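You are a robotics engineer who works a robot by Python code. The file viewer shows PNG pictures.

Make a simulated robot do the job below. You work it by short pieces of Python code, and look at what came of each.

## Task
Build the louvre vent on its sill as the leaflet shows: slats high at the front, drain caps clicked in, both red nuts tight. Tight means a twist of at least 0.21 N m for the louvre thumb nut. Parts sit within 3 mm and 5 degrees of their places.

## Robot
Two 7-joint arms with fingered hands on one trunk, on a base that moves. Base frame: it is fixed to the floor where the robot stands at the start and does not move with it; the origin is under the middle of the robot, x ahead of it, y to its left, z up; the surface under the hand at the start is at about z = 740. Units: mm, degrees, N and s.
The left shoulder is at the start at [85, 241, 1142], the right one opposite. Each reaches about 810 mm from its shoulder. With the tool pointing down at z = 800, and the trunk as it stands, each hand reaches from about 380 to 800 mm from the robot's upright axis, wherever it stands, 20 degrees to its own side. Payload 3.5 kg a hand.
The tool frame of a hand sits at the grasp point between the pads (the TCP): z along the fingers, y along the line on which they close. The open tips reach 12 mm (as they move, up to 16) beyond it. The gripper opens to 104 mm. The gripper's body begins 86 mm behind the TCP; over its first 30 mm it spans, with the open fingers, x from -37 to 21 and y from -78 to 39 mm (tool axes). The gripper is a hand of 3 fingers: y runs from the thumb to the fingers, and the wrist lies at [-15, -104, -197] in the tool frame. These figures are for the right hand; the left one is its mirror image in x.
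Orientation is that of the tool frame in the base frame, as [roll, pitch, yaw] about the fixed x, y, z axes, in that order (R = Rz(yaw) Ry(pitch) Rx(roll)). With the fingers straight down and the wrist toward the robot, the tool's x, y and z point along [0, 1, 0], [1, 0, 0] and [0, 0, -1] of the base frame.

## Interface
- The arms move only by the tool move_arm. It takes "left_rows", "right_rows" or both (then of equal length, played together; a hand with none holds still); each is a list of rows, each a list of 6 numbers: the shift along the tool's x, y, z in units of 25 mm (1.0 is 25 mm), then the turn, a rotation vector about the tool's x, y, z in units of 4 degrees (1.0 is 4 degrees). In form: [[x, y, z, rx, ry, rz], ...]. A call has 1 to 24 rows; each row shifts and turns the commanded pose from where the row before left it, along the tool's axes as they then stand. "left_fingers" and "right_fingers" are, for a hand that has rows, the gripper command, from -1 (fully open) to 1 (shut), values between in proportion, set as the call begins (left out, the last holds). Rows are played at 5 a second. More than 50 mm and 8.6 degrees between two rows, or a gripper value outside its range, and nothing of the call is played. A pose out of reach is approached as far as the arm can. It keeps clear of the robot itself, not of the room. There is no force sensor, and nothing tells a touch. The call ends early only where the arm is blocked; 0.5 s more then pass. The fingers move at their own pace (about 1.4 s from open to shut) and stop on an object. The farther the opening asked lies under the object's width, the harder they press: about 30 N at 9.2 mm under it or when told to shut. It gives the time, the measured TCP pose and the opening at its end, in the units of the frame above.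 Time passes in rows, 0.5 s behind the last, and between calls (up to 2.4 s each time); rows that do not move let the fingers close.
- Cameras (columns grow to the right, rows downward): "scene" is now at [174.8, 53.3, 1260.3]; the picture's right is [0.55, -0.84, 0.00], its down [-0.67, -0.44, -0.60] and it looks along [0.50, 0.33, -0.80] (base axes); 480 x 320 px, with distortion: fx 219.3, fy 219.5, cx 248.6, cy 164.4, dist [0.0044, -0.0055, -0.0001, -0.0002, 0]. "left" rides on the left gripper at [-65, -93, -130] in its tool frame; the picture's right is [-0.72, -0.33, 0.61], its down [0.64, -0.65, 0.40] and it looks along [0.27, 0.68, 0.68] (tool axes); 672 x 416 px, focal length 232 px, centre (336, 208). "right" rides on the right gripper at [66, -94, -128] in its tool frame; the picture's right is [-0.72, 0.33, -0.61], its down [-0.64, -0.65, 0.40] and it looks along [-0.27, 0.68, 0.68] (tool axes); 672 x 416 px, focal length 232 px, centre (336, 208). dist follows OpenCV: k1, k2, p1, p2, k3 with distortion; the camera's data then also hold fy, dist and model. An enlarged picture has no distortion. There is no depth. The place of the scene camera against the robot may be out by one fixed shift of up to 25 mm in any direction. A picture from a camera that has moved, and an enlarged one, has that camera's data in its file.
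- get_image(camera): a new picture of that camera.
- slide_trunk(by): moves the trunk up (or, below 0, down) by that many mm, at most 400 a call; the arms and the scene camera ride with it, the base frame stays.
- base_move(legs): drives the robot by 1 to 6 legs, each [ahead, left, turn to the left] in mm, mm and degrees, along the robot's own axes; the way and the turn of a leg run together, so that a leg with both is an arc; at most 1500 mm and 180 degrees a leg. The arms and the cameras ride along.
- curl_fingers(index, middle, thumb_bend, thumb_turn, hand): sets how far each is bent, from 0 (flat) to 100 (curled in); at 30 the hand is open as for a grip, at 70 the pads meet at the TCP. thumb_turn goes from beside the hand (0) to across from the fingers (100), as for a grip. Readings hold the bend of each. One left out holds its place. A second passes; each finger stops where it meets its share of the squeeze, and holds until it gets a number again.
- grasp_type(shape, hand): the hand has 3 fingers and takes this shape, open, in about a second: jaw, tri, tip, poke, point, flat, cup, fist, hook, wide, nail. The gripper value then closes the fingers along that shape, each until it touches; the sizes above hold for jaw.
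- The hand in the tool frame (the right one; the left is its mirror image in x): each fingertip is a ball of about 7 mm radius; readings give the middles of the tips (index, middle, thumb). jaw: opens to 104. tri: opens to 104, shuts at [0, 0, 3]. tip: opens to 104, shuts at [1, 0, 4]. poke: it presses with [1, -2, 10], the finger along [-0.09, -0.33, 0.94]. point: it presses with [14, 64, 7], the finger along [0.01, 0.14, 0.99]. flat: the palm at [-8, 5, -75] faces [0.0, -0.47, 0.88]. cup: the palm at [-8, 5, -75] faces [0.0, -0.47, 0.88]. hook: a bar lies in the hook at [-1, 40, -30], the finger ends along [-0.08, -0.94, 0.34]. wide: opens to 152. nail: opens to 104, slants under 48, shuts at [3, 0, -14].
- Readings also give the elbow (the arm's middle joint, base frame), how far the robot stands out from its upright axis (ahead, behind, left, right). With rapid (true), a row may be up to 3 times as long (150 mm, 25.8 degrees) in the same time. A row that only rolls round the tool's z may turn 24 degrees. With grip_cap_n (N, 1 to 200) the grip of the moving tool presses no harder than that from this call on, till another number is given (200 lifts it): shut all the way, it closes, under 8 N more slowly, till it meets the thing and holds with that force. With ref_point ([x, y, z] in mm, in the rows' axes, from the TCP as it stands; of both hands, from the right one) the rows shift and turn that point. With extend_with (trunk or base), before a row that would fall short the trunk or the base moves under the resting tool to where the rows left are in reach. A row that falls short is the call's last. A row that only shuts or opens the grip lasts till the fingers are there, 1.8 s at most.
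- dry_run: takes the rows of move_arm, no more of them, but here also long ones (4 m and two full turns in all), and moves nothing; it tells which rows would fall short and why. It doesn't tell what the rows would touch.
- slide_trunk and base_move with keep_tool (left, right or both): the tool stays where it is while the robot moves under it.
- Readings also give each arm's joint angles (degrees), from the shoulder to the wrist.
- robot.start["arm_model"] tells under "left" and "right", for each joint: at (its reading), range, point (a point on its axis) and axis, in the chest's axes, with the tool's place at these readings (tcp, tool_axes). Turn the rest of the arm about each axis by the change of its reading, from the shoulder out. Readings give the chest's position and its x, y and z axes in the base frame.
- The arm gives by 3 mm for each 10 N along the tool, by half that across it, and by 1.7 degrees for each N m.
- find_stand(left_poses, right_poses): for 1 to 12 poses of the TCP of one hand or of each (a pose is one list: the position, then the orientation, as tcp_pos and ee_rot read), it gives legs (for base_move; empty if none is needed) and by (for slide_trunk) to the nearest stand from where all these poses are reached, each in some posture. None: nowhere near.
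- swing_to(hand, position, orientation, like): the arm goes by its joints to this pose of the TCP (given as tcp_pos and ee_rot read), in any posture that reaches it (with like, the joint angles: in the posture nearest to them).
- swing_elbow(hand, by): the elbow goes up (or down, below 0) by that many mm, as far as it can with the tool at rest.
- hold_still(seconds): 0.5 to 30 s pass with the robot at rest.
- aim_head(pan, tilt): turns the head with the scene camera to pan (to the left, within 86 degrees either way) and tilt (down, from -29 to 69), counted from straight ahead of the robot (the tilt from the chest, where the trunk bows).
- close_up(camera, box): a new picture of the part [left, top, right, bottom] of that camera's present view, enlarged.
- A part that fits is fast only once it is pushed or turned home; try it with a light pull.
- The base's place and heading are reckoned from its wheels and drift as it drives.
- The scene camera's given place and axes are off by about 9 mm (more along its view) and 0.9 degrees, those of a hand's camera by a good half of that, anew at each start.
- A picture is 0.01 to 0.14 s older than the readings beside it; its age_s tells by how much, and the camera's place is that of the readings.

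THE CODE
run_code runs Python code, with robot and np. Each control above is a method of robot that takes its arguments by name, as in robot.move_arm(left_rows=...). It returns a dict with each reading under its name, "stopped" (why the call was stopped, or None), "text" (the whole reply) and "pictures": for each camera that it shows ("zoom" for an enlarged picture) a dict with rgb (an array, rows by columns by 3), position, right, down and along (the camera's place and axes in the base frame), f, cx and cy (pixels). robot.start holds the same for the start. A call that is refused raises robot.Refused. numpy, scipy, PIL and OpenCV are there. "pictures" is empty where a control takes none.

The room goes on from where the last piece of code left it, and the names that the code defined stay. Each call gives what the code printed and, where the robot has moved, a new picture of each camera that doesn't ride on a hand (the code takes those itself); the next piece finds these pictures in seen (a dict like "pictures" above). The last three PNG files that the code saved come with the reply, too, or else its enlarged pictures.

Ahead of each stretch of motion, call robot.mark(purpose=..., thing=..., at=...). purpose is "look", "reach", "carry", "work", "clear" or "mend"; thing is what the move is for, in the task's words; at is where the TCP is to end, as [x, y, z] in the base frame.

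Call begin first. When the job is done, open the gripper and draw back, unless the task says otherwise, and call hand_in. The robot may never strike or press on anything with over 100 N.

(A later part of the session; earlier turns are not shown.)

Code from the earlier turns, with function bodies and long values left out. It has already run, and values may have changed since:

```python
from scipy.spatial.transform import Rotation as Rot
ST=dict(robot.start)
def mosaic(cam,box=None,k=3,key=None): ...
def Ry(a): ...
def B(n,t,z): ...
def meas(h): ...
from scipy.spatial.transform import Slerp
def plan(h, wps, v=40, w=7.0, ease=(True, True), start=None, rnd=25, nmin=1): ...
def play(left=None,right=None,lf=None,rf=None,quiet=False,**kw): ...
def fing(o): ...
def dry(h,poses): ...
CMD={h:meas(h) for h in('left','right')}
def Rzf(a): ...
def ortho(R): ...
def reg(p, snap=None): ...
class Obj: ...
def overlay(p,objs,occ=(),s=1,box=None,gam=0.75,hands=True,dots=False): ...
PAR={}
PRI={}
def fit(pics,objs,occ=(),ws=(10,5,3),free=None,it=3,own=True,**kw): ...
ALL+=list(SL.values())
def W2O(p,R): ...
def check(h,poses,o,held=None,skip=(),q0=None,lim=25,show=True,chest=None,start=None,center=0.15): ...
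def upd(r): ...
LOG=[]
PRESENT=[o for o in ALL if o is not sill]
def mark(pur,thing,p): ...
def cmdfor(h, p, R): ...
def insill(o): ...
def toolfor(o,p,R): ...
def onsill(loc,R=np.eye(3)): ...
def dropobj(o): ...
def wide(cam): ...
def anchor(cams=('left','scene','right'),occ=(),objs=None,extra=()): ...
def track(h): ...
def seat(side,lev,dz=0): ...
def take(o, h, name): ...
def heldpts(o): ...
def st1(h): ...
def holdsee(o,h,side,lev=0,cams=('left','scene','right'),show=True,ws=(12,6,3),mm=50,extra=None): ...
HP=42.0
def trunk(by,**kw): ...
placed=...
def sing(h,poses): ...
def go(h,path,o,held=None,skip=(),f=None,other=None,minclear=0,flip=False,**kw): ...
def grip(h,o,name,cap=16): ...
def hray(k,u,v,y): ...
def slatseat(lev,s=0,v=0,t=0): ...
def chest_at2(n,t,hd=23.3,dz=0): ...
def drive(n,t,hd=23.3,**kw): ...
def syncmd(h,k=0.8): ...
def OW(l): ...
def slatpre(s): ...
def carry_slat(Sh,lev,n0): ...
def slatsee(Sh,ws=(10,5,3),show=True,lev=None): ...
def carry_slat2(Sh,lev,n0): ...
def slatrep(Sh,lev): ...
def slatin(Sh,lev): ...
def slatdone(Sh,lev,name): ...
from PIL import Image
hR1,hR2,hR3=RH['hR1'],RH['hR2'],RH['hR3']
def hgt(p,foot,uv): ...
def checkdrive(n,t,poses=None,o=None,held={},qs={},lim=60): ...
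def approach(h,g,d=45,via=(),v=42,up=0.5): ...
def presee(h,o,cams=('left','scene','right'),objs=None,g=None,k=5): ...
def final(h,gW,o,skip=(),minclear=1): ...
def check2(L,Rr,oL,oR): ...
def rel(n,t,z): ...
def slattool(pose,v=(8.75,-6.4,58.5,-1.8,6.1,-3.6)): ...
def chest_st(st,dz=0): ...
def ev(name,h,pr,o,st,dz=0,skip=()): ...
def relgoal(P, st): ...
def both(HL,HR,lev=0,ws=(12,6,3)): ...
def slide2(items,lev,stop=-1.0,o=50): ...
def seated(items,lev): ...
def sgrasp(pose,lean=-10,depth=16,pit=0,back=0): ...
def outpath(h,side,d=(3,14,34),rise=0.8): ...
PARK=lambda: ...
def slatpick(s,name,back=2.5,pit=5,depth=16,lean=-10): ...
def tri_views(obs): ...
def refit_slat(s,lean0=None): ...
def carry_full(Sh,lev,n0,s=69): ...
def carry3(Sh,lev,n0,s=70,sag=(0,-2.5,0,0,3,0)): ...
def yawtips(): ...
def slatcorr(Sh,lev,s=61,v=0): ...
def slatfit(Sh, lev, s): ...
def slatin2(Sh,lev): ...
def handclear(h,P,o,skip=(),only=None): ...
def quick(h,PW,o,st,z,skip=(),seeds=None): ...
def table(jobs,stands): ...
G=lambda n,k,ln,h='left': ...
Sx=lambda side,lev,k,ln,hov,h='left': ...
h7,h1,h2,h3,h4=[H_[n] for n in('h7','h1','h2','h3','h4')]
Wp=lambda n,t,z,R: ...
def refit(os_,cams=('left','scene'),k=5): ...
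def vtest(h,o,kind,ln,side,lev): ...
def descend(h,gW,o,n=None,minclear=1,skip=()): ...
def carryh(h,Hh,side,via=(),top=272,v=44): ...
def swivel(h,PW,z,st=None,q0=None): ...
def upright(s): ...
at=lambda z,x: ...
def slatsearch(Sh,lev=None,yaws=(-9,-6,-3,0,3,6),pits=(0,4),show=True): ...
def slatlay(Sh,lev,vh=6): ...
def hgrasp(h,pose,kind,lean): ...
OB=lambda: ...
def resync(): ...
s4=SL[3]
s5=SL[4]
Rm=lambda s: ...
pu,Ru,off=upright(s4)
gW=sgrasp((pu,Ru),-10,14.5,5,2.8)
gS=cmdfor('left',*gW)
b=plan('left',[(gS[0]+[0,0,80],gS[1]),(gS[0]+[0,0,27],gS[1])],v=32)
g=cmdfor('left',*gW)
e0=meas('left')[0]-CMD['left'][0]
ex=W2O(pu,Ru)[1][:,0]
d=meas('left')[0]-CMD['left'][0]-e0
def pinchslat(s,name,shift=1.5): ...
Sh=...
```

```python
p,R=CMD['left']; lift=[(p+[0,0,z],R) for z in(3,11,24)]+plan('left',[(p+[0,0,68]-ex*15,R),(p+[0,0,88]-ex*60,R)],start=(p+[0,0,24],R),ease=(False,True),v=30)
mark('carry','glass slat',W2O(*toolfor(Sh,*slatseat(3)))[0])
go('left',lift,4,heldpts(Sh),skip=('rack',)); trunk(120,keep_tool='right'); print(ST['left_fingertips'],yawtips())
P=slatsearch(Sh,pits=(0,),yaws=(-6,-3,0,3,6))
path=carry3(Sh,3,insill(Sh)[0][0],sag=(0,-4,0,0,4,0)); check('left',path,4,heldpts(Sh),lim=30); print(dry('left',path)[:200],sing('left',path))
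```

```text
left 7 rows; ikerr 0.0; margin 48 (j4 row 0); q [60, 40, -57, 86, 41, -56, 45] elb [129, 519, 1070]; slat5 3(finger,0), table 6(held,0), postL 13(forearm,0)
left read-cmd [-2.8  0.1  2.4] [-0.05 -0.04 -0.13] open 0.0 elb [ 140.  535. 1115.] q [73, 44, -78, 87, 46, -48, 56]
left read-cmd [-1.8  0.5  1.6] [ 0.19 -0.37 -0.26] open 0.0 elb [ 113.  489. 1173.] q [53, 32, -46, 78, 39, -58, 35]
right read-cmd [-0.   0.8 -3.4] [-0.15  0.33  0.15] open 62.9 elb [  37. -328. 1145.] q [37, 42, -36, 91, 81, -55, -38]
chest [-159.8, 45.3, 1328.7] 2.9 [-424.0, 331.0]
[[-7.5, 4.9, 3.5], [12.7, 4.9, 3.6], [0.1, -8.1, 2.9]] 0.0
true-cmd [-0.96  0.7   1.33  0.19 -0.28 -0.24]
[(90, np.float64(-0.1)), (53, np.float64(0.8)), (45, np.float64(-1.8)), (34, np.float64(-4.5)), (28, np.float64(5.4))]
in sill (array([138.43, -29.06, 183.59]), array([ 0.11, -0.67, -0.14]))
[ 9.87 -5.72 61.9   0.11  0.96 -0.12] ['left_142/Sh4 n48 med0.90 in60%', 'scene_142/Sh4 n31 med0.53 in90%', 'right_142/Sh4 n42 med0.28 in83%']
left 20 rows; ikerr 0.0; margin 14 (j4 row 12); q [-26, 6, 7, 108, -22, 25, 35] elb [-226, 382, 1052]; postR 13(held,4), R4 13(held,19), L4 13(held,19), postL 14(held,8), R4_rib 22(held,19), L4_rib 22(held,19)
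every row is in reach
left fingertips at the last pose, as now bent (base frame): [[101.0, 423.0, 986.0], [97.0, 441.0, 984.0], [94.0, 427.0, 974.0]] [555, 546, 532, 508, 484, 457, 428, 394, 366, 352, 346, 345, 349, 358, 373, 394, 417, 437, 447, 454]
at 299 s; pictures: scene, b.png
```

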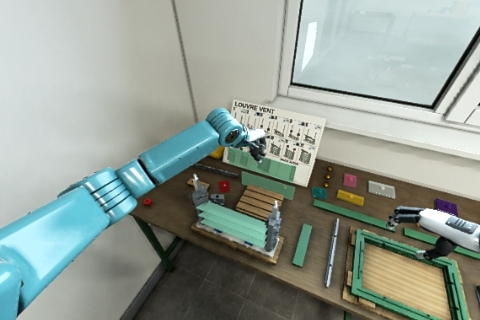

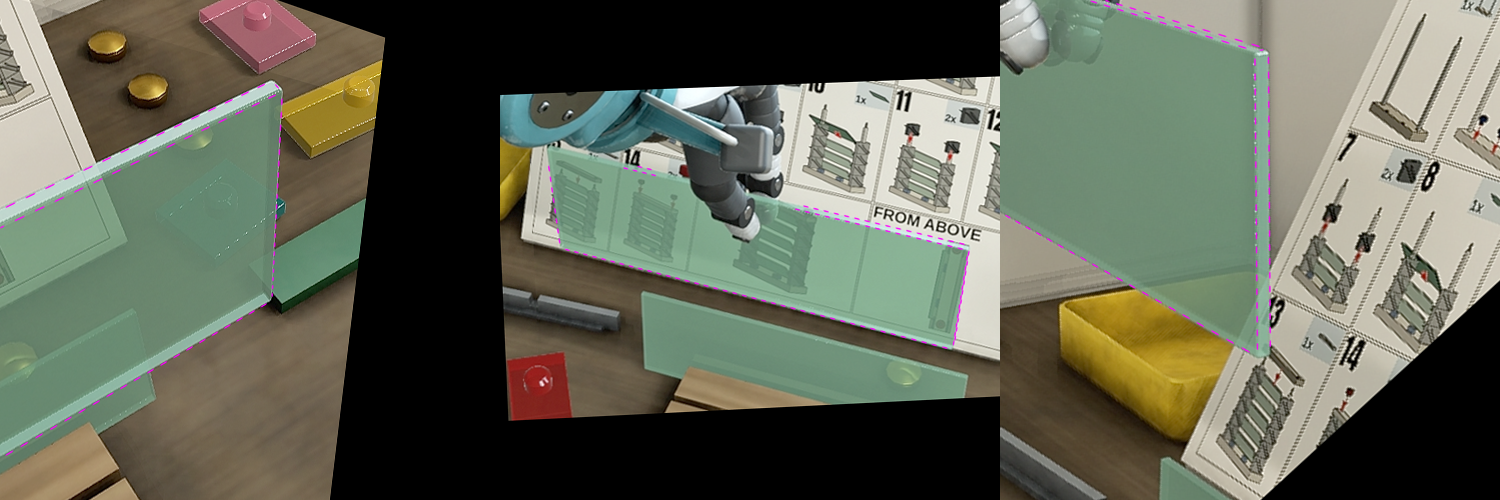

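```python
go('left',path,4,heldpts(Sh),minclear=8); print(ST['left_fingertips'],yawtips())
P=slatsearch(Sh,3,yaws=(-6,-4,-2,0,2,4,6),pits=(4,))
```

```text
left 20 rows; ikerr 0.0; margin 14 (j4 row 12); q [-26, 6, 7, 108, -22, 25, 35] elb [-226, 382, 1052]; postR 13(held,4), R4 13(held,19), L4 13(held,19), postL 14(held,8), R4_rib 22(held,19), L4_rib 22(held,19)
left read-cmd [-0.4  0.1  2.1] [-0.1   0.01 -0.08] open 0.0 elb [-227.  377. 1052.] q [-26, 5, 8, 108, -25, 25, 38]
[[-6.0, 4.3, 4.0], [10.9, 6.2, 3.8], [0.1, -8.1, 2.9]] -6.414601807339715
true-cmd [-0.63  0.9   2.05 -0.13  0.11 -0.15]
[(98, np.float64(-2.9)), (97, np.float64(-2.8)), (44, np.float64(-5.0)), (42, np.float64(-1.5)), (23, np.float64(0.2)), (20, np.float64(4.4)), (20, np.float64(6.2))]
in sill (array([-38.27,   0.39, 176.68]), array([  3.33, -55.37,  -4.9 ]))
in hand [ 9.2  -9.59 61.01 -0.53  4.36 -2.86] vs seat (v,t,s) [ 2.4  0.4 72.4] [-0.69 -0.45 -2.78] lead corners [array([  8. , 116.2,  71. ]), array([  -3.3, -115.5,   73.8])] ['left_143/Sh4 n53 med0.65 in62%', 'scene_143/Sh4 n48 med0.38 in73%', 'right_143/Sh4 n34 med0.37 in88%']
at 303 s; pictures: scene, b.png
```

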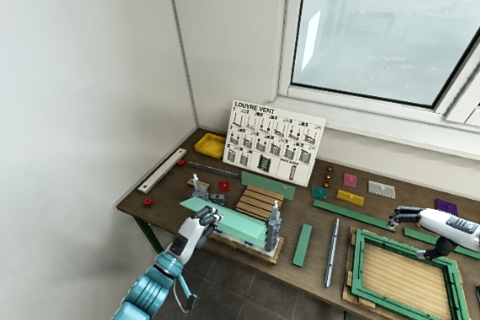

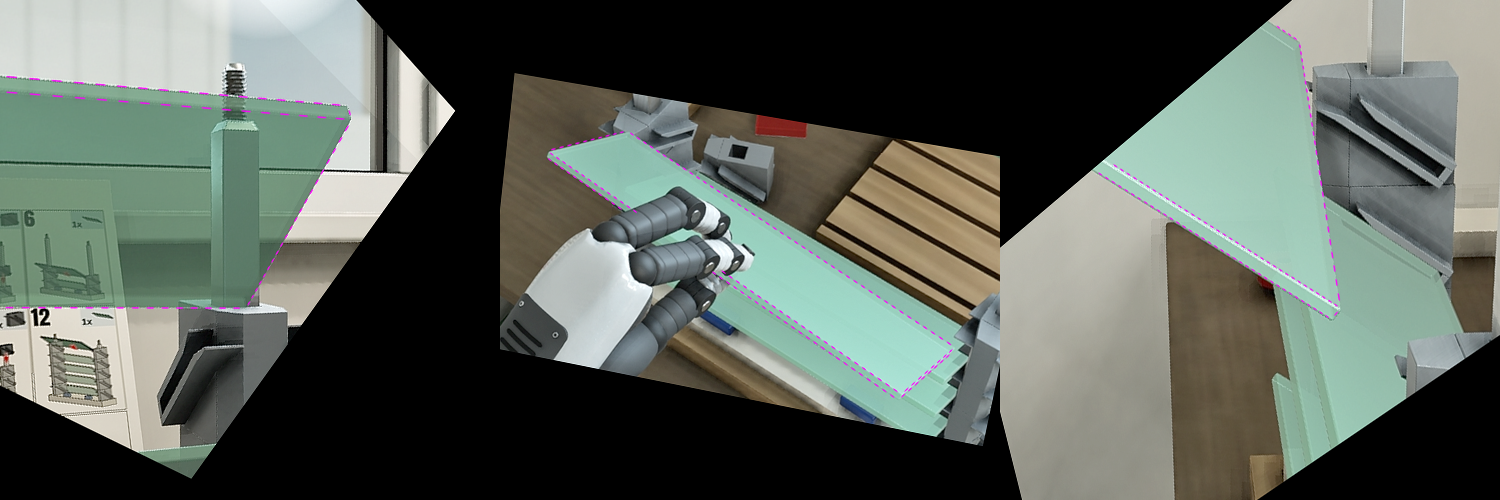

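```python
slatlay(Sh,3,vh=7); P=slatfit(Sh,3,47)
```

```text
left 7 rows; ikerr 0.0; margin 28 (j2 row 1); q [-22, 9, 1, 102, -2, 24, 18] elb [-206, 396, 1046]; postR 11(held,3), postL 12(held,3)
left read-cmd [-0.7 -0.4  1.9] [ 0.08  0.16 -0.08] open 0.0 elb [-206.  365. 1042.] q [-22, 2, 8, 102, -25, 26, 36]
[[-6.0, 4.3, 4.0], [10.9, 6.2, 3.8], [0.1, -8.1, 2.9]] -6.414601807339715
true-cmd [-0.52  0.36  2.25  0.14  0.16 -0.13]
in hand [ 9.13 -9.35 61.27 -0.32  4.21 -2.51] in sill (array([-19.74,  -0.44, 158.91]), array([  0.16, -55.19,   0.26])) ['left_144/Sh4 n49 med0.42 in61%', 'scene_144/Sh4 n45 med0.23 in93%', 'right_144/Sh4 n38 med0.37 in95%']
vs seat (v,t,s) [-1.6 -0.4 47. ] [ 0.37 -0.19  0.15] lead corners v [array([ -1.9, 115.6,  47.8]), array([  -1.3, -116.4,   46.2])]
at 305 s; pictures: scene, b.png
```

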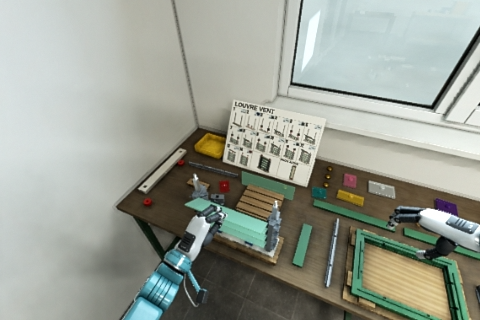

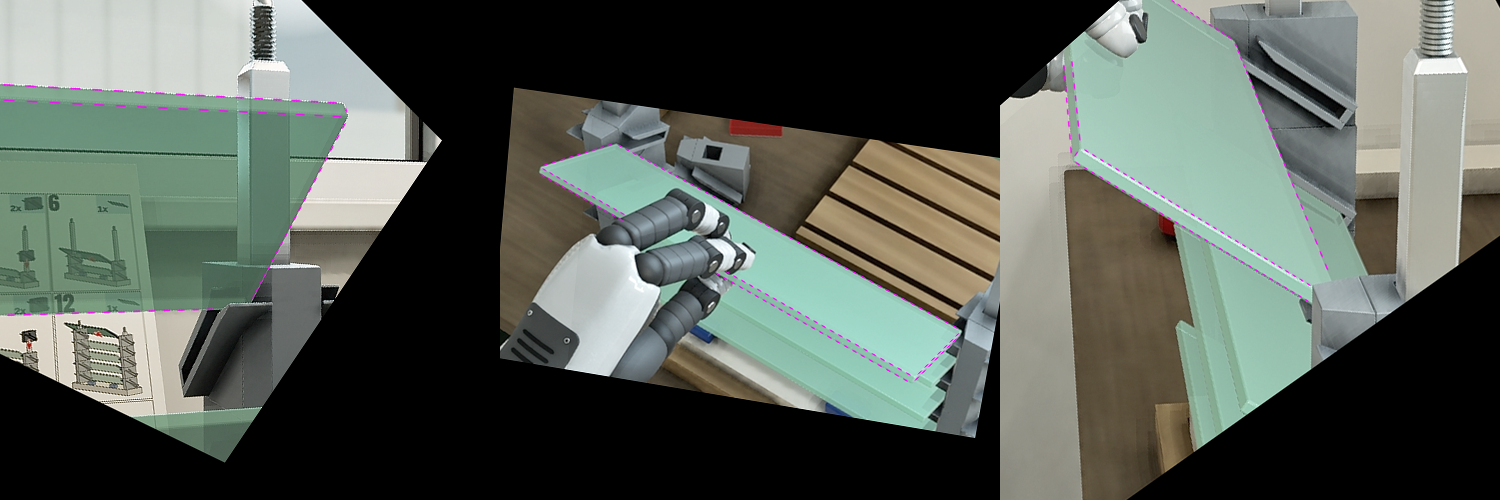

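```python
slatin2(Sh,3); P=slatsee(Sh,lev=3)
```

```text
left 9 rows; ikerr 0.0; margin 27 (j2 row 0); q [-13, 12, -3, 90, 5, 27, 13] elb [-160, 407, 1036]; S3 12(thumb,8)
left read-cmd [-1.  -0.1  1.3] [ 0.27 -0.07 -0.28] open 0.0 elb [-187.  366. 1037.] q [-18, 3, 8, 98, -25, 27, 36]
left read-cmd [-2.4  0.4  2.2] [ 0.3  -0.17 -0.37] open 0.0 elb [-161.  365. 1030.] q [-13, 2, 8, 91, -24, 29, 35]
true-cmd [-2.12  0.1   2.25  0.33 -0.12 -0.28]
in hand [ 9.23 -8.95 61.38 -0.17  4.23 -2.4 ] in sill (array([ 19.24,   0.39, 133.36]), array([  0.08, -55.32,  -0.03])) ['left_146/Sh4 n45 med0.38 in73%', 'scene_146/Sh4 n34 med0.36 in97%', 'right_146/Sh4 n20 med0.59 in80%']
vs seat (v,t,s) [-0.1  0.4  0.4] [ 0.06 -0.32 -0.01] lead corners v [array([ -0.1, 116.4,   0.5]), array([  -0.2, -115.6,    0.3])]
at 307 s; pictures: scene, b.png
```

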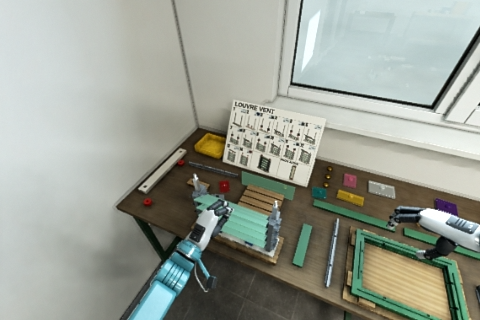

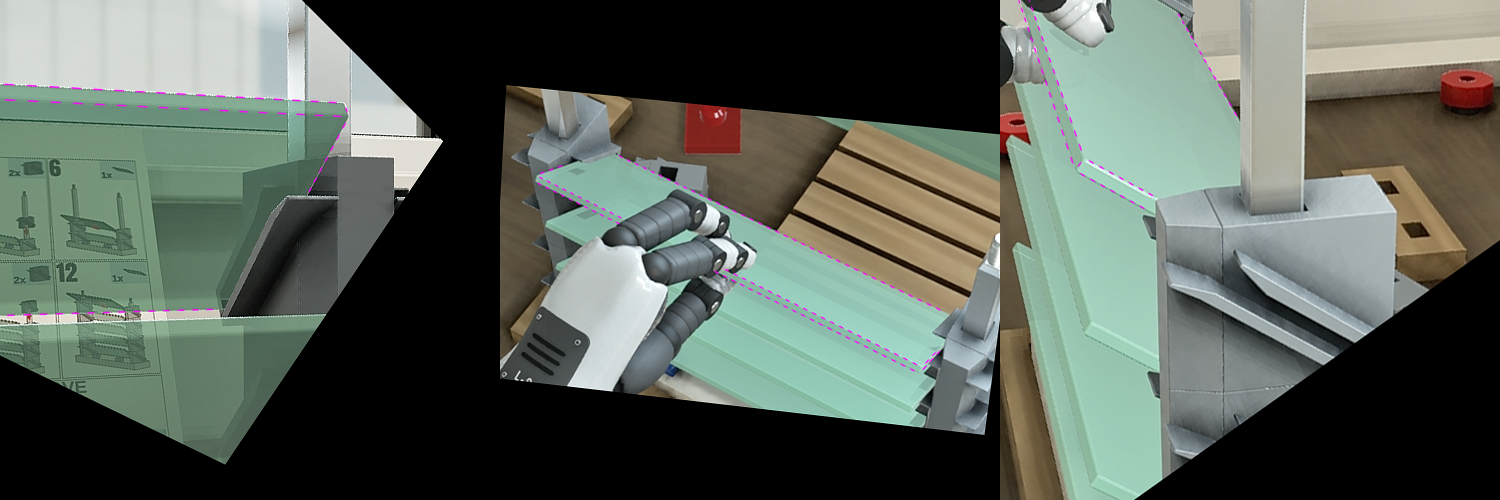

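```python
S4=Obj('S4','slat','on',(np.array([0,0,21+HP*3])+Ry(-55)@[0,0,-24],Ry(-55)),[1,1,1,.5,1,.5],ref='sill'); ALL.append(S4); PRESENT.append(S4)
print([(l['st']['chest position'][2],round(np.hypot(*(np.array(l['st']['chest position'][:2])-l['st']['robot x, y, heading'][:2]))),round(np.degrees(np.arcsin(-l['st']['chest axes'][0][2])),1)) for l in LOG[::14] if 'chest position' in l['st']])
CH={1115:(73,12.3),1130:(67,11.3),1173:(50,9.0),1210:(36,7.1),1270:(20,4.7),1329:(7,2.9)}
print(LOG[-1]['st'].keys())
```

```text
[(1145.7, 67, np.float64(10.5)), (1116.0, 74, np.float64(12.1)), (1116.5, 75, np.float64(12.2)), (1115.3, 76, np.float64(12.2)), (1115.2, 74, np.float64(12.2)), (1114.2, 78, np.float64(12.3)), (1114.6, 79, np.float64(12.3)), (1130.8, 70, np.float64(11.3)), (1269.8, 30, np.float64(4.7)), (1209.8, 45, np.float64(7.1)), (1328.7, 17, np.float64(2.9))]
dict_keys(['stopped', 'time_s', 'left_tcp_pos', 'left_ee_rot', 'left_opening', 'left_shape', 'left_bend', 'left_fingertips', 'left_joint angles', 'left_elbow', 'right_tcp_pos', 'right_ee_rot', 'right_opening', 'right_shape', 'right_bend', 'right_fingertips', 'right_joint angles', 'right_elbow', 'trunk travel left (down, up)', 'robot x, y, heading', 'stands out', 'chest position', 'chest axes', 'head pan, tilt', "left joints allow a turn about the tool's z of", "right joints allow a turn about the tool's z of"])
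at 307 s; pictures: none, as the robot has not moved
```

```python
zz=np.array([1115,1130.5,1146,1173.4,1210,1270,1329.]); PF=np.polyfit(zz-1200,[76,70.5,66,56.5,45,30,17.],2); PP=np.polyfit(zz-1200,[12.25,11.3,10.5,9.0,7.1,4.7,2.9],2)
def chest_now(dz=0):
    p=np.array(ST['chest position']); R=ortho(np.array(ST['chest axes']).T); hd=ST['robot x, y, heading'][2]; z=p[2]-1200
    return p+Rzf(hd)@np.array([np.polyval(PF,z+dz)-np.polyval(PF,z),0,dz]),R@Ry(np.polyval(PP,z+dz)-np.polyval(PP,z))
jobs=[('side0','left',hgrasp('left',hR1.pose(),'side',0)),('side+12','left',hgrasp('left',hR1.pose(),'side',12)),('Rend-25','right',hgrasp('right',hR1.pose(),'end',-25))]
table(jobs,[(n,t,z) for n in(-20,10) for t in(-330,-620,-720) for z in(1020,1070)])
jobs=[('h3 0','left',G('h3','end',0)),('h3-10','left',G('h3','end',-10)),('Lhov e0','left',Sx(1,4,'end',0,1)),('L5 e0','left',Sx(1,4,'end',0,0)),('Rhov e0','left',Sx(-1,4,'end',0,1)),('Rhov s0','left',Sx(-1,4,'side',0,1)),('Lhov s0','left',Sx(1,4,'side',0,1)),('slat5pick','left',sgrasp(s5.pose(),-10,16,0)),('slat5mid','left',slattool(onsill([-54,0,234],Rzf(-6)@Ry(-40))))]
table(jobs,[(n,t,z) for n in(-140,-110) for t in(100,150) for z in(1070,1130,1200)]+[(-120,100,1380),(-120,100,1420)])
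```

```text
stand              side0         side+12       Rend-25      
(-20, -330, 1020)  --            --            39/j4 c22    
(-20, -330, 1070)  --            --            21/j4 c23    
(-20, -620, 1020)  34/j2         29/j2         --           
(-20, -620, 1070)  24/j4         22/j4         --           
(-20, -720, 1020)  46/j2         43/j6         --           
(-20, -720, 1070)  33/j4         36/j4         --           
(10, -330, 1020)   --            --            50/j6 c14    
(10, -330, 1070)   --            --            40/j4 c23    
(10, -620, 1020)   39/j2         35/j2         18/j2 c23    
(10, -620, 1070)   34/j2         30/j2         4/j4 c23     
(10, -720, 1020)   45/j6         39/j6         --           
(10, -720, 1070)   47/j2         44/j2         --           
stand              h3 0          h3-10         Lhov e0       L5 e0         Rhov e0       Rhov s0       Lhov s0       slat5pick     slat5mid     
(-140, 100, 1070)  33/j6         23/j6         18/j6         20/j4         16/j6         22/j6         2/j6          50/j6 c-13    --           
(-140, 100, 1130)  32/j4         --            26/j4         21/j4         20/j6         27/j6         7/j6          40/j4 c5      --           
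(-140, 100, 1200)  --            --            26/j4         26/j4         23/j6         31/j6         13/j6         0/j4          --           
(-140, 150, 1070)  37/j6         28/j6         17/j6         15/j4         17/j6         25/j6         7/j6          48/j2 c-26    --           
(-140, 150, 1130)  39/j6         21/j4         22/j4         17/j4         21/j6         29/j6         12/j6         40/j4 c-8     --           
(-140, 150, 1200)  10/j4         --            22/j4         21/j4         22/j6         33/j6         18/j6         --            --           
(-110, 100, 1070)  36/j6         26/j6         17/j6         14/j4 s303    15/j6         23/j6         3/j6          48/j6 c-26    --           
(-110, 100, 1130)  37/j6         26/j4         20/j4         15/j4 s307    16/j4         28/j6         9/j6          52/j2 c-10    --           
(-110, 100, 1200)  18/j4         --            20/j4         19/j4         16/j4         33/j6         15/j6         32/j4 c15     --           
(-110, 150, 1070)  40/j6         31/j6         15/j6         9/j4          16/j6         26/j6         8/j6          46/j6 c-36    --           
(-110, 150, 1130)  41/j6         32/j6         16/j4         10/j4         20/j6         31/j6         14/j6         47/j2 c-23    --           
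(-110, 150, 1200)  33/j4         --            15/j4         15/j4         21/j4         35/j6         20/j6         32/j4 c1      --           
(-120, 100, 1380)  --            --            35/j4         45/j4         28/j6         41/j6         24/j6         --            17/j4        
(-120, 100, 1420)  --            --            41/j4         53/j4         32/j6         43/j6         25/j6         --            26/j4
at 307 s; pictures: none, as the robot has not moved
```

```python
p,R=CMD['left']; ax=W2O(np.zeros(3),slatseat(3)[1])[1][:,2]; back=[(p+ax*d,R) for d in(6,20,36)]
g3=W2O(*hgrasp('left',h3.pose(),'end',0)); sl=Slerp([0,1],Rot.from_matrix([R,g3[1]])); Rm=lambda s:sl(s).as_matrix()
tL=(g3[0]+[0,0,330],g3[1])
a=plan('left',[Wp(305,345,1015,Rm(.15)),Wp(390,390,1075,Rm(.6)),tL],start=back[-1],ease=(False,True),v=40,w=7.6)
q,_=check('left',back+a,16,lim=50); print(dry('left',back+a)[:200],sing('left',back+a))
for dz in(-60,-120,-180,-254):
    P=(tL[0]+[0,0,dz],tL[1]); q,_=check('left',[P],62,q0=q,start=P,chest=chest_now(dz),lim=60,center=0)
print(swivel('left',hgrasp('left',h3.pose(),'end',0),1075))
```

```text
left 16 rows; ikerr 2.4; margin 5 (j4 row 15); q [90, 28, -88, 7, -53, 87, 89] elb [174, 461, 1313]; S4 5(finger,1), S3 10(thumb,0)
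every row is in reach
left fingertips at the last pose, as now bent (base frame): [[216.0, 616.0, 1101.0], [229.0, 628.0, 1101.0], [212.0, 630.0, 1102.0]] [507, 497, 485, 442, 407, 388, 377, 374, 380, 394, 413, 436, 464, 494, 520, 533]
left 1 rows; ikerr 5.4; margin 2 (j4 row 0); q [92, 27, -89, 4, -53, 90, 87] elb [189, 456, 1252]; 
left 1 rows; ikerr 14.8; margin 2 (j4 row 0); q [94, 28, -91, 4, -51, 92, 87] elb [203, 459, 1190]; 
left 1 rows; ikerr 25.9; margin 2 (j4 row 0); q [97, 29, -95, 4, -47, 95, 87] elb [220, 463, 1128]; L4_rib 56(thumb,0), L4 60(thumb,0)
left 1 rows; ikerr 41.7; margin 2 (j4 row 0); q [102, 30, -101, 4, -40, 98, 86] elb [244, 468, 1049]; postL 19(forearm,0), L4 47(body,0), L4_rib 48(thumb,0), L3_rib 53(thumb,0), L3 55(thumb,0), h3 56(finger,0), L2_rib 57(thumb,0), S4 59(forearm,0), L2 60(thumb,0)
([(-138, (178, 553, 1092), 55), (-106, (160, 569, 1051), 60), (-70, (150, 568, 1005), 59), (-35, (150, 548, 954), 53), (-3, (165, 501, 910), 33), (24, (195, 440, 897), -1)], 61)
at 307 s; pictures: scene
```

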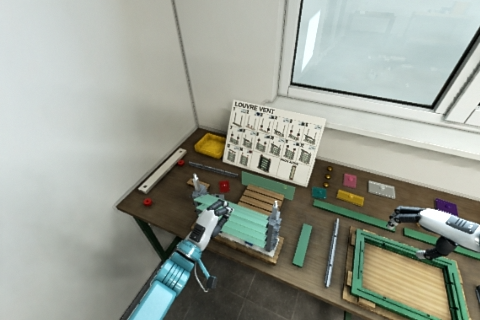

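```python
Rw=Rzf(22)@g3[1]; sl=Slerp([0,1],Rot.from_matrix([R,Rw])); Rm=lambda s:sl(s).as_matrix()
tL=Wp(388,572,1085,Rw)
a=plan('left',[Wp(292,365,1025,Rm(.2)),Wp(325,460,1072,Rm(.6)),tL],start=back[-1],ease=(False,True),v=40,w=7.6)
q,_=check('left',back+a,16,lim=50); print(dry('left',back+a)[:200],sing('left',back+a))
for dz in(-120,-180,-254):
    P=(tL[0]+[0,0,dz],tL[1]); q,_=check('left',[P],16,q0=q,start=P,chest=chest_now(dz),lim=70,center=0)
```

```text
left 14 rows; ikerr 0.0; margin 6 (j1 row 13); q [-60, 133, 10, 55, 10, 54, 87] elb [96, 561, 1398]; S4 5(finger,1), S3 10(thumb,0), postL 47(thumb,8)
every row is in reach
left fingertips at the last pose, as now bent (base frame): [[122.0, 681.0, 1083.0], [130.0, 696.0, 1083.0], [112.0, 692.0, 1084.0]] [507, 497, 485, 430, 383, 349, 326, 313, 312, 328, 354, 386, 416, 431]
left 1 rows; ikerr 0.1; margin 18 (j2 row 0); q [-47, 129, 5, 66, 7, 49, 87] elb [99, 576, 1296]; 
left 1 rows; ikerr 0.0; margin 20 (j2 row 0); q [-38, 127, 2, 71, 5, 47, 86] elb [100, 584, 1244]; L4_rib 52(finger,0), L4 57(finger,0), L3_rib 64(finger,0), L3 67(finger,0), postL 69(finger,0)
left 1 rows; ikerr 0.1; margin 23 (j2 row 0); q [-26, 124, -4, 79, 2, 44, 86] elb [103, 593, 1179]; L4_rib 49(finger,0), L3_rib 49(finger,0), L2_rib 54(finger,0), L4 57(finger,0), L3 57(finger,0), L2 59(finger,0), L1_rib 69(finger,0), postL 69(finger,0)
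at 307 s; pictures: scene
```

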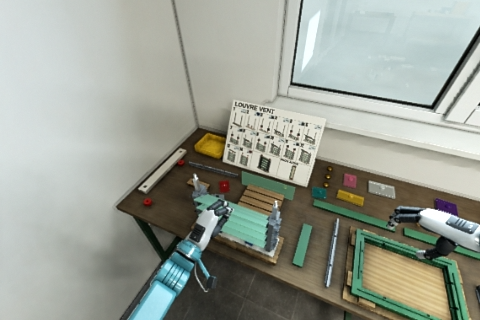

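```python
tL=Wp(398,565,1085,Rw)
a=plan('left',[Wp(305,345,1015,Rm(.15)),Wp(388,395,1068,Rm(.6)),Wp(405,490,1082,Rm(.9)),tL],start=back[-1],ease=(False,True),v=40,w=7.6)
q,_=check('left',back+a,16,lim=50); print(dry('left',back+a)[:200],sing('left',back+a))
q2,_=check('left',back+a,16,lim=50,center=0)
for dz in(-120,-180,-254):
    P=(tL[0]+[0,0,dz],tL[1]); q,_=check('left',[P],16,q0=q,start=P,chest=chest_now(dz),lim=70,center=0)
```

```text
left 15 rows; ikerr 0.0; margin 26 (j4 row 5); q [66, 57, -47, 53, 98, -77, -59] elb [68, 586, 1262]; S4 5(finger,1), S3 10(thumb,0)
every row is in reach
left fingertips at the last pose, as now bent (base frame): [[134.0, 679.0, 1083.0], [141.0, 694.0, 1083.0], [124.0, 689.0, 1084.0]] [507, 497, 485, 436, 402, 384, 375, 376, 385, 393, 405, 422, 432, 437, 441]
left 15 rows; ikerr 0.3; margin 25 (j2 row 0); q [91, 61, -97, 53, 128, -63, -65] elb [67, 595, 1318]; S4 5(finger,1), S3 10(thumb,0)
left 1 rows; ikerr 0.1; margin 40 (j6 row 0); q [63, 64, -44, 64, 100, -75, -55] elb [63, 606, 1139]; L4_rib 69(finger,0)
left 1 rows; ikerr 0.0; margin 42 (j6 row 0); q [62, 68, -42, 70, 102, -73, -53] elb [61, 616, 1081]; L4_rib 51(finger,0), L4 56(finger,0), L3_rib 62(finger,0), L3 65(finger,0), postL 68(finger,0)
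left 1 rows; ikerr 0.0; margin 45 (j6 row 0); q [60, 74, -39, 78, 106, -70, -52] elb [59, 628, 1014]; L4_rib 46(finger,0), L3_rib 48(finger,0), L2_rib 53(finger,0), L4 54(finger,0), L3 54(finger,0), L2 58(finger,0), L1_rib 66(finger,0), postL 68(finger,0), L1 68(finger,0)
at 307 s; pictures: scene
```

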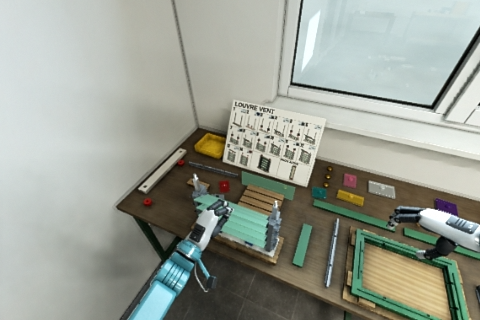

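```python
mark('clear','glass slat',tL[0]); go('left',[CMD['left']]*2+back+a,16,f=fing(16),minclear=2); dropobj(Sh)
assert ST['left_joint angles'][1]<97
mark('reach','slat holder',g3[0]); trunk(-252,keep_tool='right')
anchor(cams=('left','scene'),objs=OB()); dropobj(h3); PRI[h3.pn]=(PAR[h3.pn].copy(),np.array([3,3,3.])); refit([h3]); track('left')
```

```text
left 17 rows; ikerr 0.0; margin 26 (j4 row 7); q [65, 57, -45, 53, 97, -77, -59] elb [68, 585, 1260]; S4 5(finger,3), S3 8(thumb,0)
left read-cmd [ 0.5 -1.4  2.7] [-0.03 -0.32 -0.32] open 15.3 elb [  65.  594. 1298.] q [81, 62, -79, 54, 117, -68, -62]
left read-cmd [-0.9  0.5  3.8] [ 0.11 -0.26 -0.22] open 15.3 elb [ 59. 627. 999.] q [53, 71, -28, 78, 101, -74, -51]
right read-cmd [ 0.4  0.4 -1.8] [-0.16  0.23  0.15] open 62.9 elb [ 142. -362.  985.] q [71, 51, -24, 115, 91, -81, -5]
chest [-93.1, 75.1, 1076.8] 14.7 [-172.0, 583.0]
h3 [452.9 474.5 739.7] [  0.     0.   111.25] moved [-0.2 -0.   0. ] ['left_148/h3 n75 med0.18 in96%']
true-cmd [-1.71  0.19  1.66 -0.04 -0.18 -0.25]
at 317 s; pictures: scene, b.png
```

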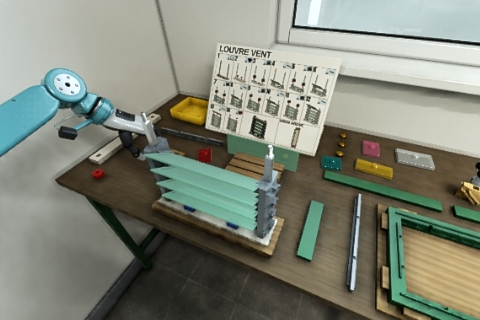

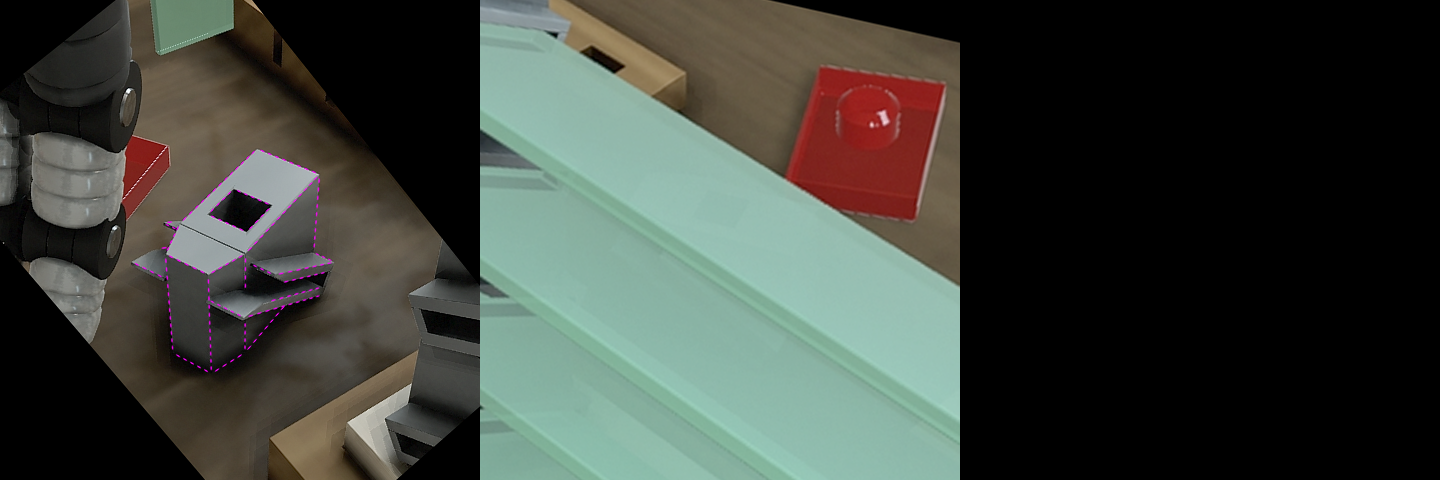

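```python
gW=hgrasp('left',h3.pose(),'end',-6); g=cmdfor('left',*gW)
path=plan('left',[(g[0]+B(-8,25,56),g[1]),(g[0]+[0,0,44],g[1]),(g[0]+[0,0,24],g[1])],v=26,rnd=14)
go('left',path,63,f=fing(63.5),minclear=4); presee('left',h3,cams=('left','right')); print(ST['left_fingertips'])
g=cmdfor('left',*gW); check('left',[g],63,lim=40,center=0);
```

```text
left 7 rows; ikerr 0.0; margin 22 (j6 row 3); q [74, 47, -42, 52, 96, -88, -69] elb [171, 550, 978]; h3 8(thumb,6), h3_rib 16(finger,6)
left read-cmd [ 0.1 -0.4  3. ] [ 0.16  0.11 -0.06] open 63.4 elb [171. 546. 972.] q [72, 46, -37, 53, 92, -91, -68]
true-cmd [-1.01 -0.    2.78  0.12  0.01  0.1 ]
['left_149/h3 n108 med0.19 in92%', 'right_149/h3 n7 med0.33 in86%']
[[-6.2, 38.7, 3.8], [10.8, 38.6, 4.1], [0.0, -40.1, 3.7]]
left 1 rows; ikerr 0.0; margin 26 (j6 row 0); q [71, 44, -37, 50, 92, -89, -72] elb [172, 541, 963]; h3 4(thumb,0), h3_rib 4(thumb,0), table 17(finger,0), tile 25(finger,0), board 33(thumb,0), rack 35(finger,0), L4_rib 39(cam,0)
at 319 s; pictures: scene, b.png
```

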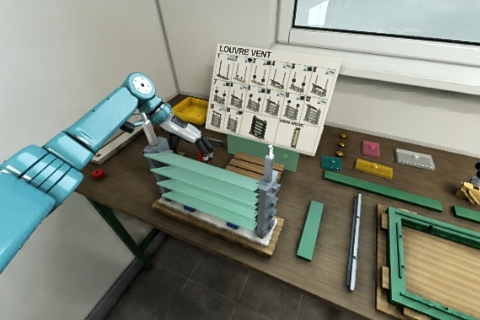

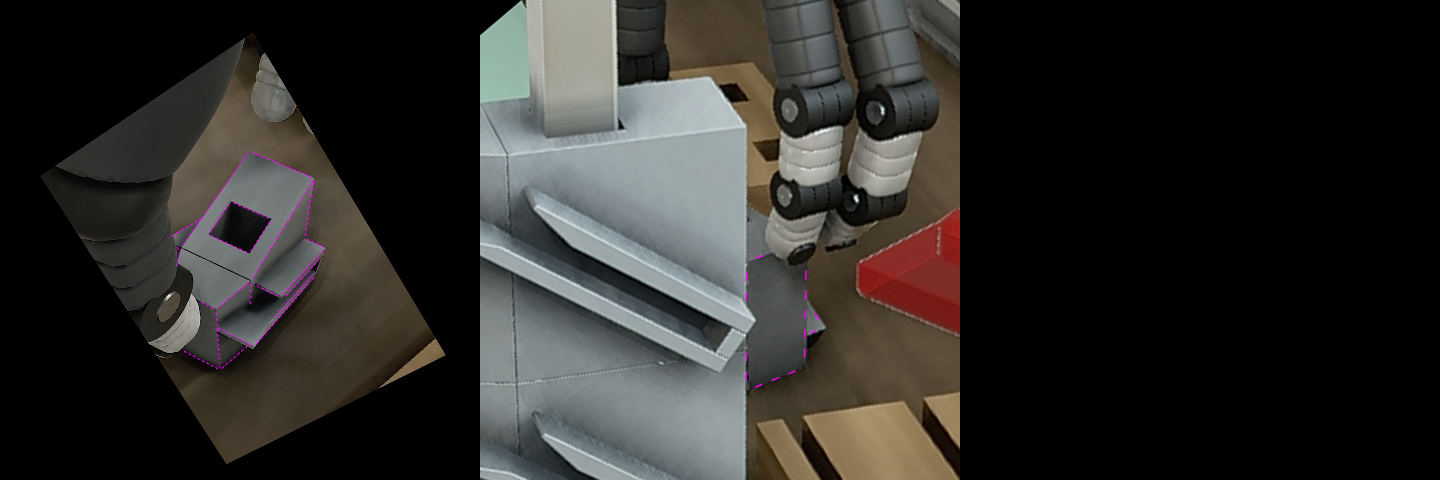

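```python
final('left',gW,63); HL=grip('left',h3,'H3')
path=carryh('left',HL,1,via=[(450,480,900,.1),(430,478,1030,.65),(395,472,1085,.95)],top=275)
check('left',path,46,heldpts(HL),lim=50); check('left',path,46,heldpts(HL),lim=5,center=0); print(dry('left',path)[:200],sing('left',path))
```

```text
left 4 rows; ikerr 0.0; margin 25 (j6 row 0); q [71, 45, -40, 50, 93, -88, -72] elb [172, 543, 966]; h3 4(thumb,1), h3_rib 4(thumb,2), table 17(finger,3)
left read-cmd [-1.2 -0.7  1.4] [-0.02 -0.27 -0.16] open 63.4 elb [175. 542. 964.] q [71, 44, -37, 50, 92, -89, -72]
opening 45.9 [[-6.4, 29.2, 3.9], [10.8, 30.0, 4.8], [-0.4, -31.8, 2.9]]
true-cmd [-1.05 -0.12  1.68  0.22 -0.37 -0.07]
[ 4.79 -0.97 30.97 -0.43 -0.36  0.19] [453.  475.4 739.7] [ -0.43  -0.36 111.44] ['left_151/H3 n135 med0.26 in90%']
left 18 rows; ikerr 0.0; margin 21 (j6 row 14); q [102, 79, -50, 113, 88, -90, 35] elb [51, 637, 1086]; table 0(held,0), postL 13(held,17), tile 24(held,0), board 31(held,0), L4 38(held,6), L4_rib 39(held,6), rack 41(finger,0), sill 41(held,0), L3_rib 46(held,4), L3 46(held,5), L2_rib 49(held,3), L2 50(held,3), L1_rib 50(held,2)
left 18 rows; ikerr 0.2; margin 13 (j6 row 14); q [84, 74, -28, 113, 83, -97, 34] elb [70, 631, 1061]; table 0(held,0)
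every row is in reach
left fingertips at the last pose, as now bent (base frame): [[157.0, 583.0, 1053.0], [151.0, 599.0, 1051.0], [98.0, 566.0, 1052.0]] [490, 488, 484, 472, 464, 453, 440, 430, 422, 417, 413, 407, 402, 394, 376, 363, 354, 351]
at 322 s; pictures: scene, a.png
```

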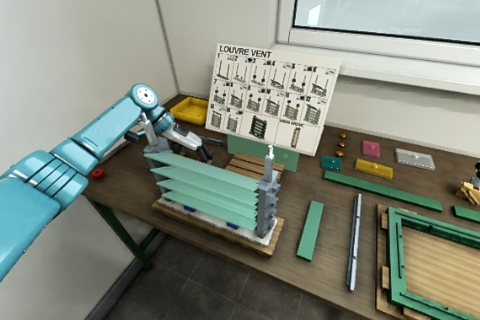

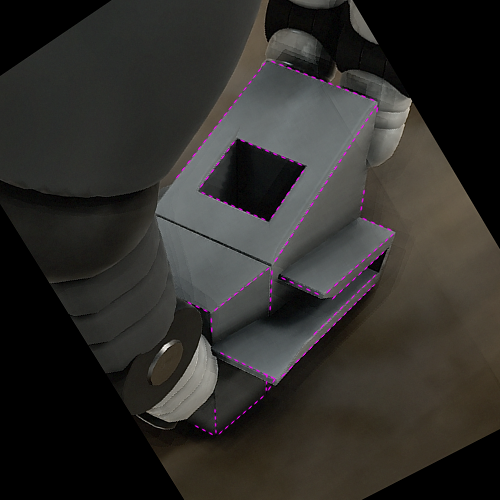

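```python
mark('carry','slat holder',W2O(*toolfor(HL,*seat(1,4)))[0]); go('left',path,46,heldpts(HL),skip=('table',)); print(ST['left_fingertips'])
ps=holdsee(HL,'left',1,ws=(16,8,4,3))
```

```text
left 18 rows; ikerr 0.0; margin 21 (j6 row 14); q [102, 79, -50, 113, 88, -90, 35] elb [51, 637, 1086]; postL 13(held,17), tile 24(held,0)
left read-cmd [-1.4 -0.5  1.6] [ 0.28 -0.06 -0.2 ] open 45.9 elb [  67.  631. 1063.] q [85, 75, -30, 113, 84, -96, 34]
[[-6.0, 29.4, 3.7], [10.8, 30.0, 4.8], [-0.4, -31.8, 2.9]]
true-cmd [-2.33  0.45  1.18  0.3  -0.11 -0.24]
in hand [ 4.78 -0.88 31.22  0.2  -0.25  0.3 ] in sill (array([ -1.75, 129.42, 253.94]), array([  0.39,   0.33, 179.87])) ['left_152/H3 n103 med0.39 in91%', 'scene_152/H3 n97 med0.34 in94%']
at 326 s; pictures: scene, b.png
```

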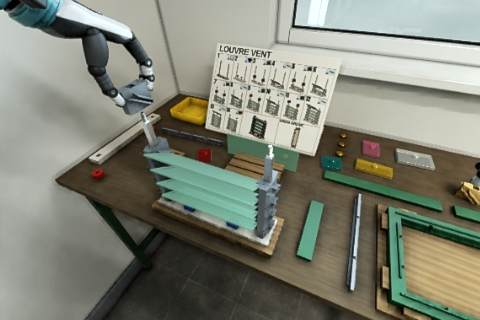

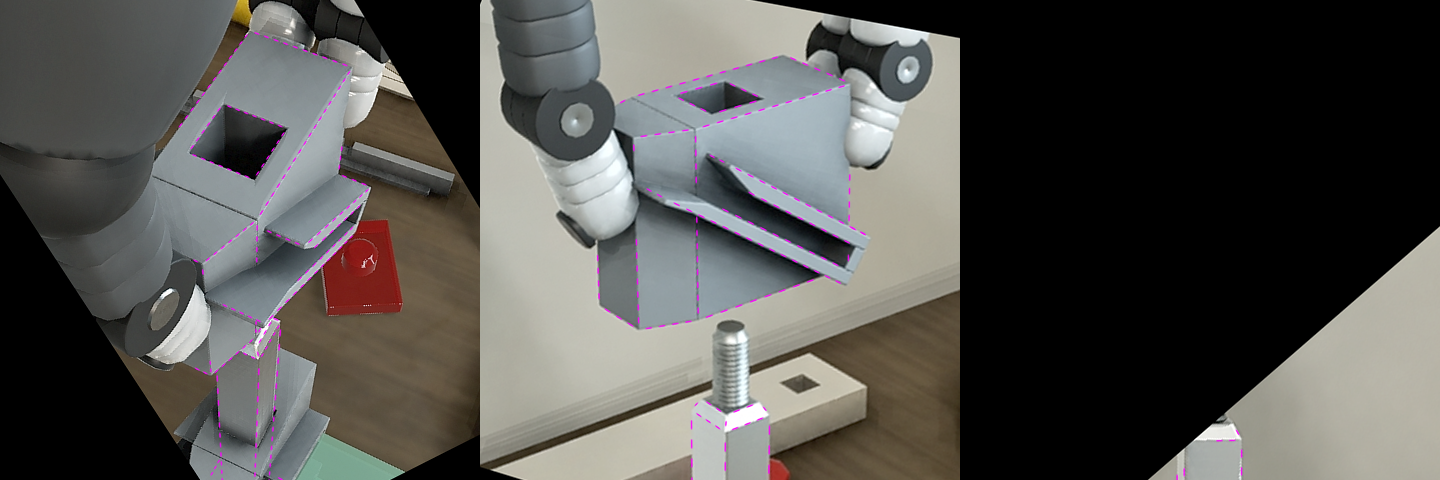

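```python
print(sing('left',[W2O(*toolfor(HL,*seat(1,4)))]))
slide2([('left',HL,1)],4); seated([('left',HL,1)],4)
```

```text
[319]
left 12 rows; ikerr 0.0; margin 21 (j6 row 0); q [80, 86, -46, 121, 82, -74, 37] elb [18, 645, 1072]; S4 14(thumb,11), postL 16(thumb,11)
left read-cmd [-1.1  0.8  0.8] [ 0.05 -0.52 -0.34] open 45.8 elb [  44.  636. 1061.] q [77, 80, -30, 117, 83, -87, 35]
left read-cmd [-0.6 -0.4  2.8] [ 0.05 -0.52 -0.34] open 45.4 elb [  18.  645. 1068.] q [68, 86, -33, 121, 82, -75, 36]
left in sill (array([  0.77, 127.44, 168.57]), array([  0.25,  -0.13, 179.95])) ['left_154/H3 n83 med0.50 in86%', 'scene_154/H3 n66 med0.49 in86%']
at 329 s; pictures: scene, b.png
```

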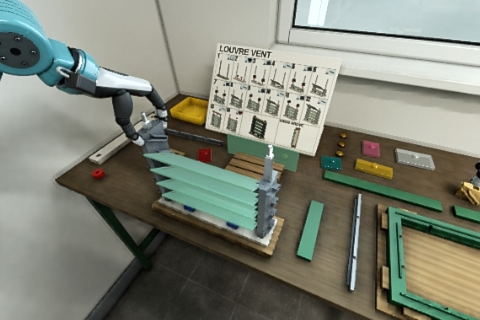

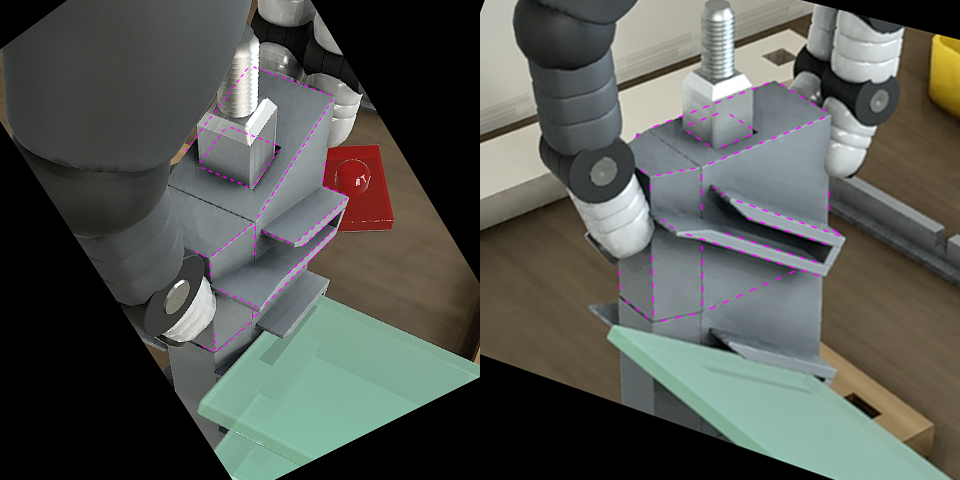

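```python
L5=placed('L5',1,4); DEST=(-15,-690); p,R=CMD['left']; gW=hgrasp('left',hR1.pose(),'side',-5); Rg=W2O(*gW)[1]
up=[(p+B(0,0,z),R) for z in(4,18,45)]; tL=Wp(465,345,1050,Rg)
a=plan('left',[(p+B(4,-4,80),R),tL],start=up[-1],ease=(False,True),v=38,rnd=20)
q,_=check('left',up+a,64,lim=40); print(dry('left',up+a)[:40],sing('left',up+a)); checkdrive(*DEST,{'left':tL},{'left':64},qs={'left':q},lim=80)
mark('clear','slat holder',tL[0]); go('left',[CMD['left']]*2+up+a,64,f=fing(63.5),minclear=2); dropobj(HL)
mark('reach','slat holder',W2O(*gW)[0]); r=upd(robot.aim_head(pan=-62,tilt=48)); Image.fromarray(mosaic('scene',None,2)['rgb']).save('a.png')
```

```text
left 9 rows; ikerr 0.0; margin 22 (j6 row 4); q [108, 50, -61, 93, 78, -87, 31] elb [183, 558, 1099]; L5 3(thumb,0), L5_rib 3(thumb,0), S4 13(thumb,0), postL 21(thumb,3), L4 23(thumb,0), L4_rib 33(thumb,0)
every row is in reach
left fingertips at [322, 327, 336, 359, 390, 422, 455, 482, 496]
drive left postR 74(forearm,0.45)
drive right 
left 11 rows; ikerr 0.0; margin 22 (j6 row 6); q [108, 50, -61, 93, 78, -87, 31] elb [183, 558, 1099]; L5 3(thumb,0), L5_rib 3(thumb,0), S4 12(thumb,0), L4 21(thumb,0), postL 21(thumb,5)
left read-cmd [-2.2 -0.8  1.4] [ 0.2   0.04 -0.02] open 63.6 elb [ 205.  532. 1060.] q [96, 43, -41, 93, 68, -99, 28]
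at 334 s; pictures: scene, a.png
```

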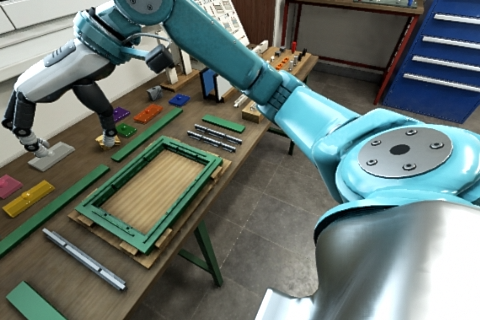

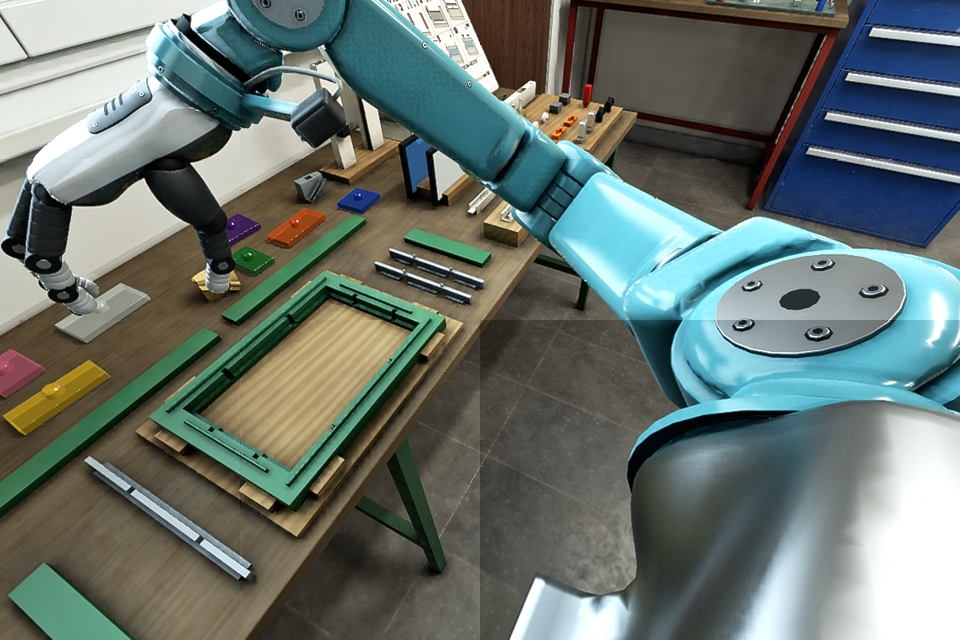

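```python
checkdrive(*DEST,lim=90)
drive(*DEST); r=upd(robot.aim_head(pan=20,tilt=42))
ps=reg(mosaic('scene',None,3)); Image.fromarray(overlay(ps,[hR1],hands=False)).save('a.png')
```

```text
drive left postR 35(forearm,0.40), S4 64(forearm,0.40), postL 70(forearm,0.10), L5 74(forearm,0.10), R4 78(forearm,0.40), L5_rib 81(forearm,0.10), R4_rib 87(forearm,0.45)
drive right 
left read-cmd [-0.  -6.5  2.6] [ 0.24 -0.15 -0.2 ] open 63.6 elb [ 330. -241. 1060.] q [96, 43, -41, 94, 68, -99, 28]
right read-cmd [ 0.9 -4.8 -3.3] [-0.15  0.33 -0.25] open 62.9 elb [  273. -1139.   983.] q [71, 51, -24, 115, 91, -81, -5]
robot [ -12. -670.    0.] 23.6 [678.0, 240.0, 510.0, 545.0]
at 340 s; pictures: scene, a.png
```

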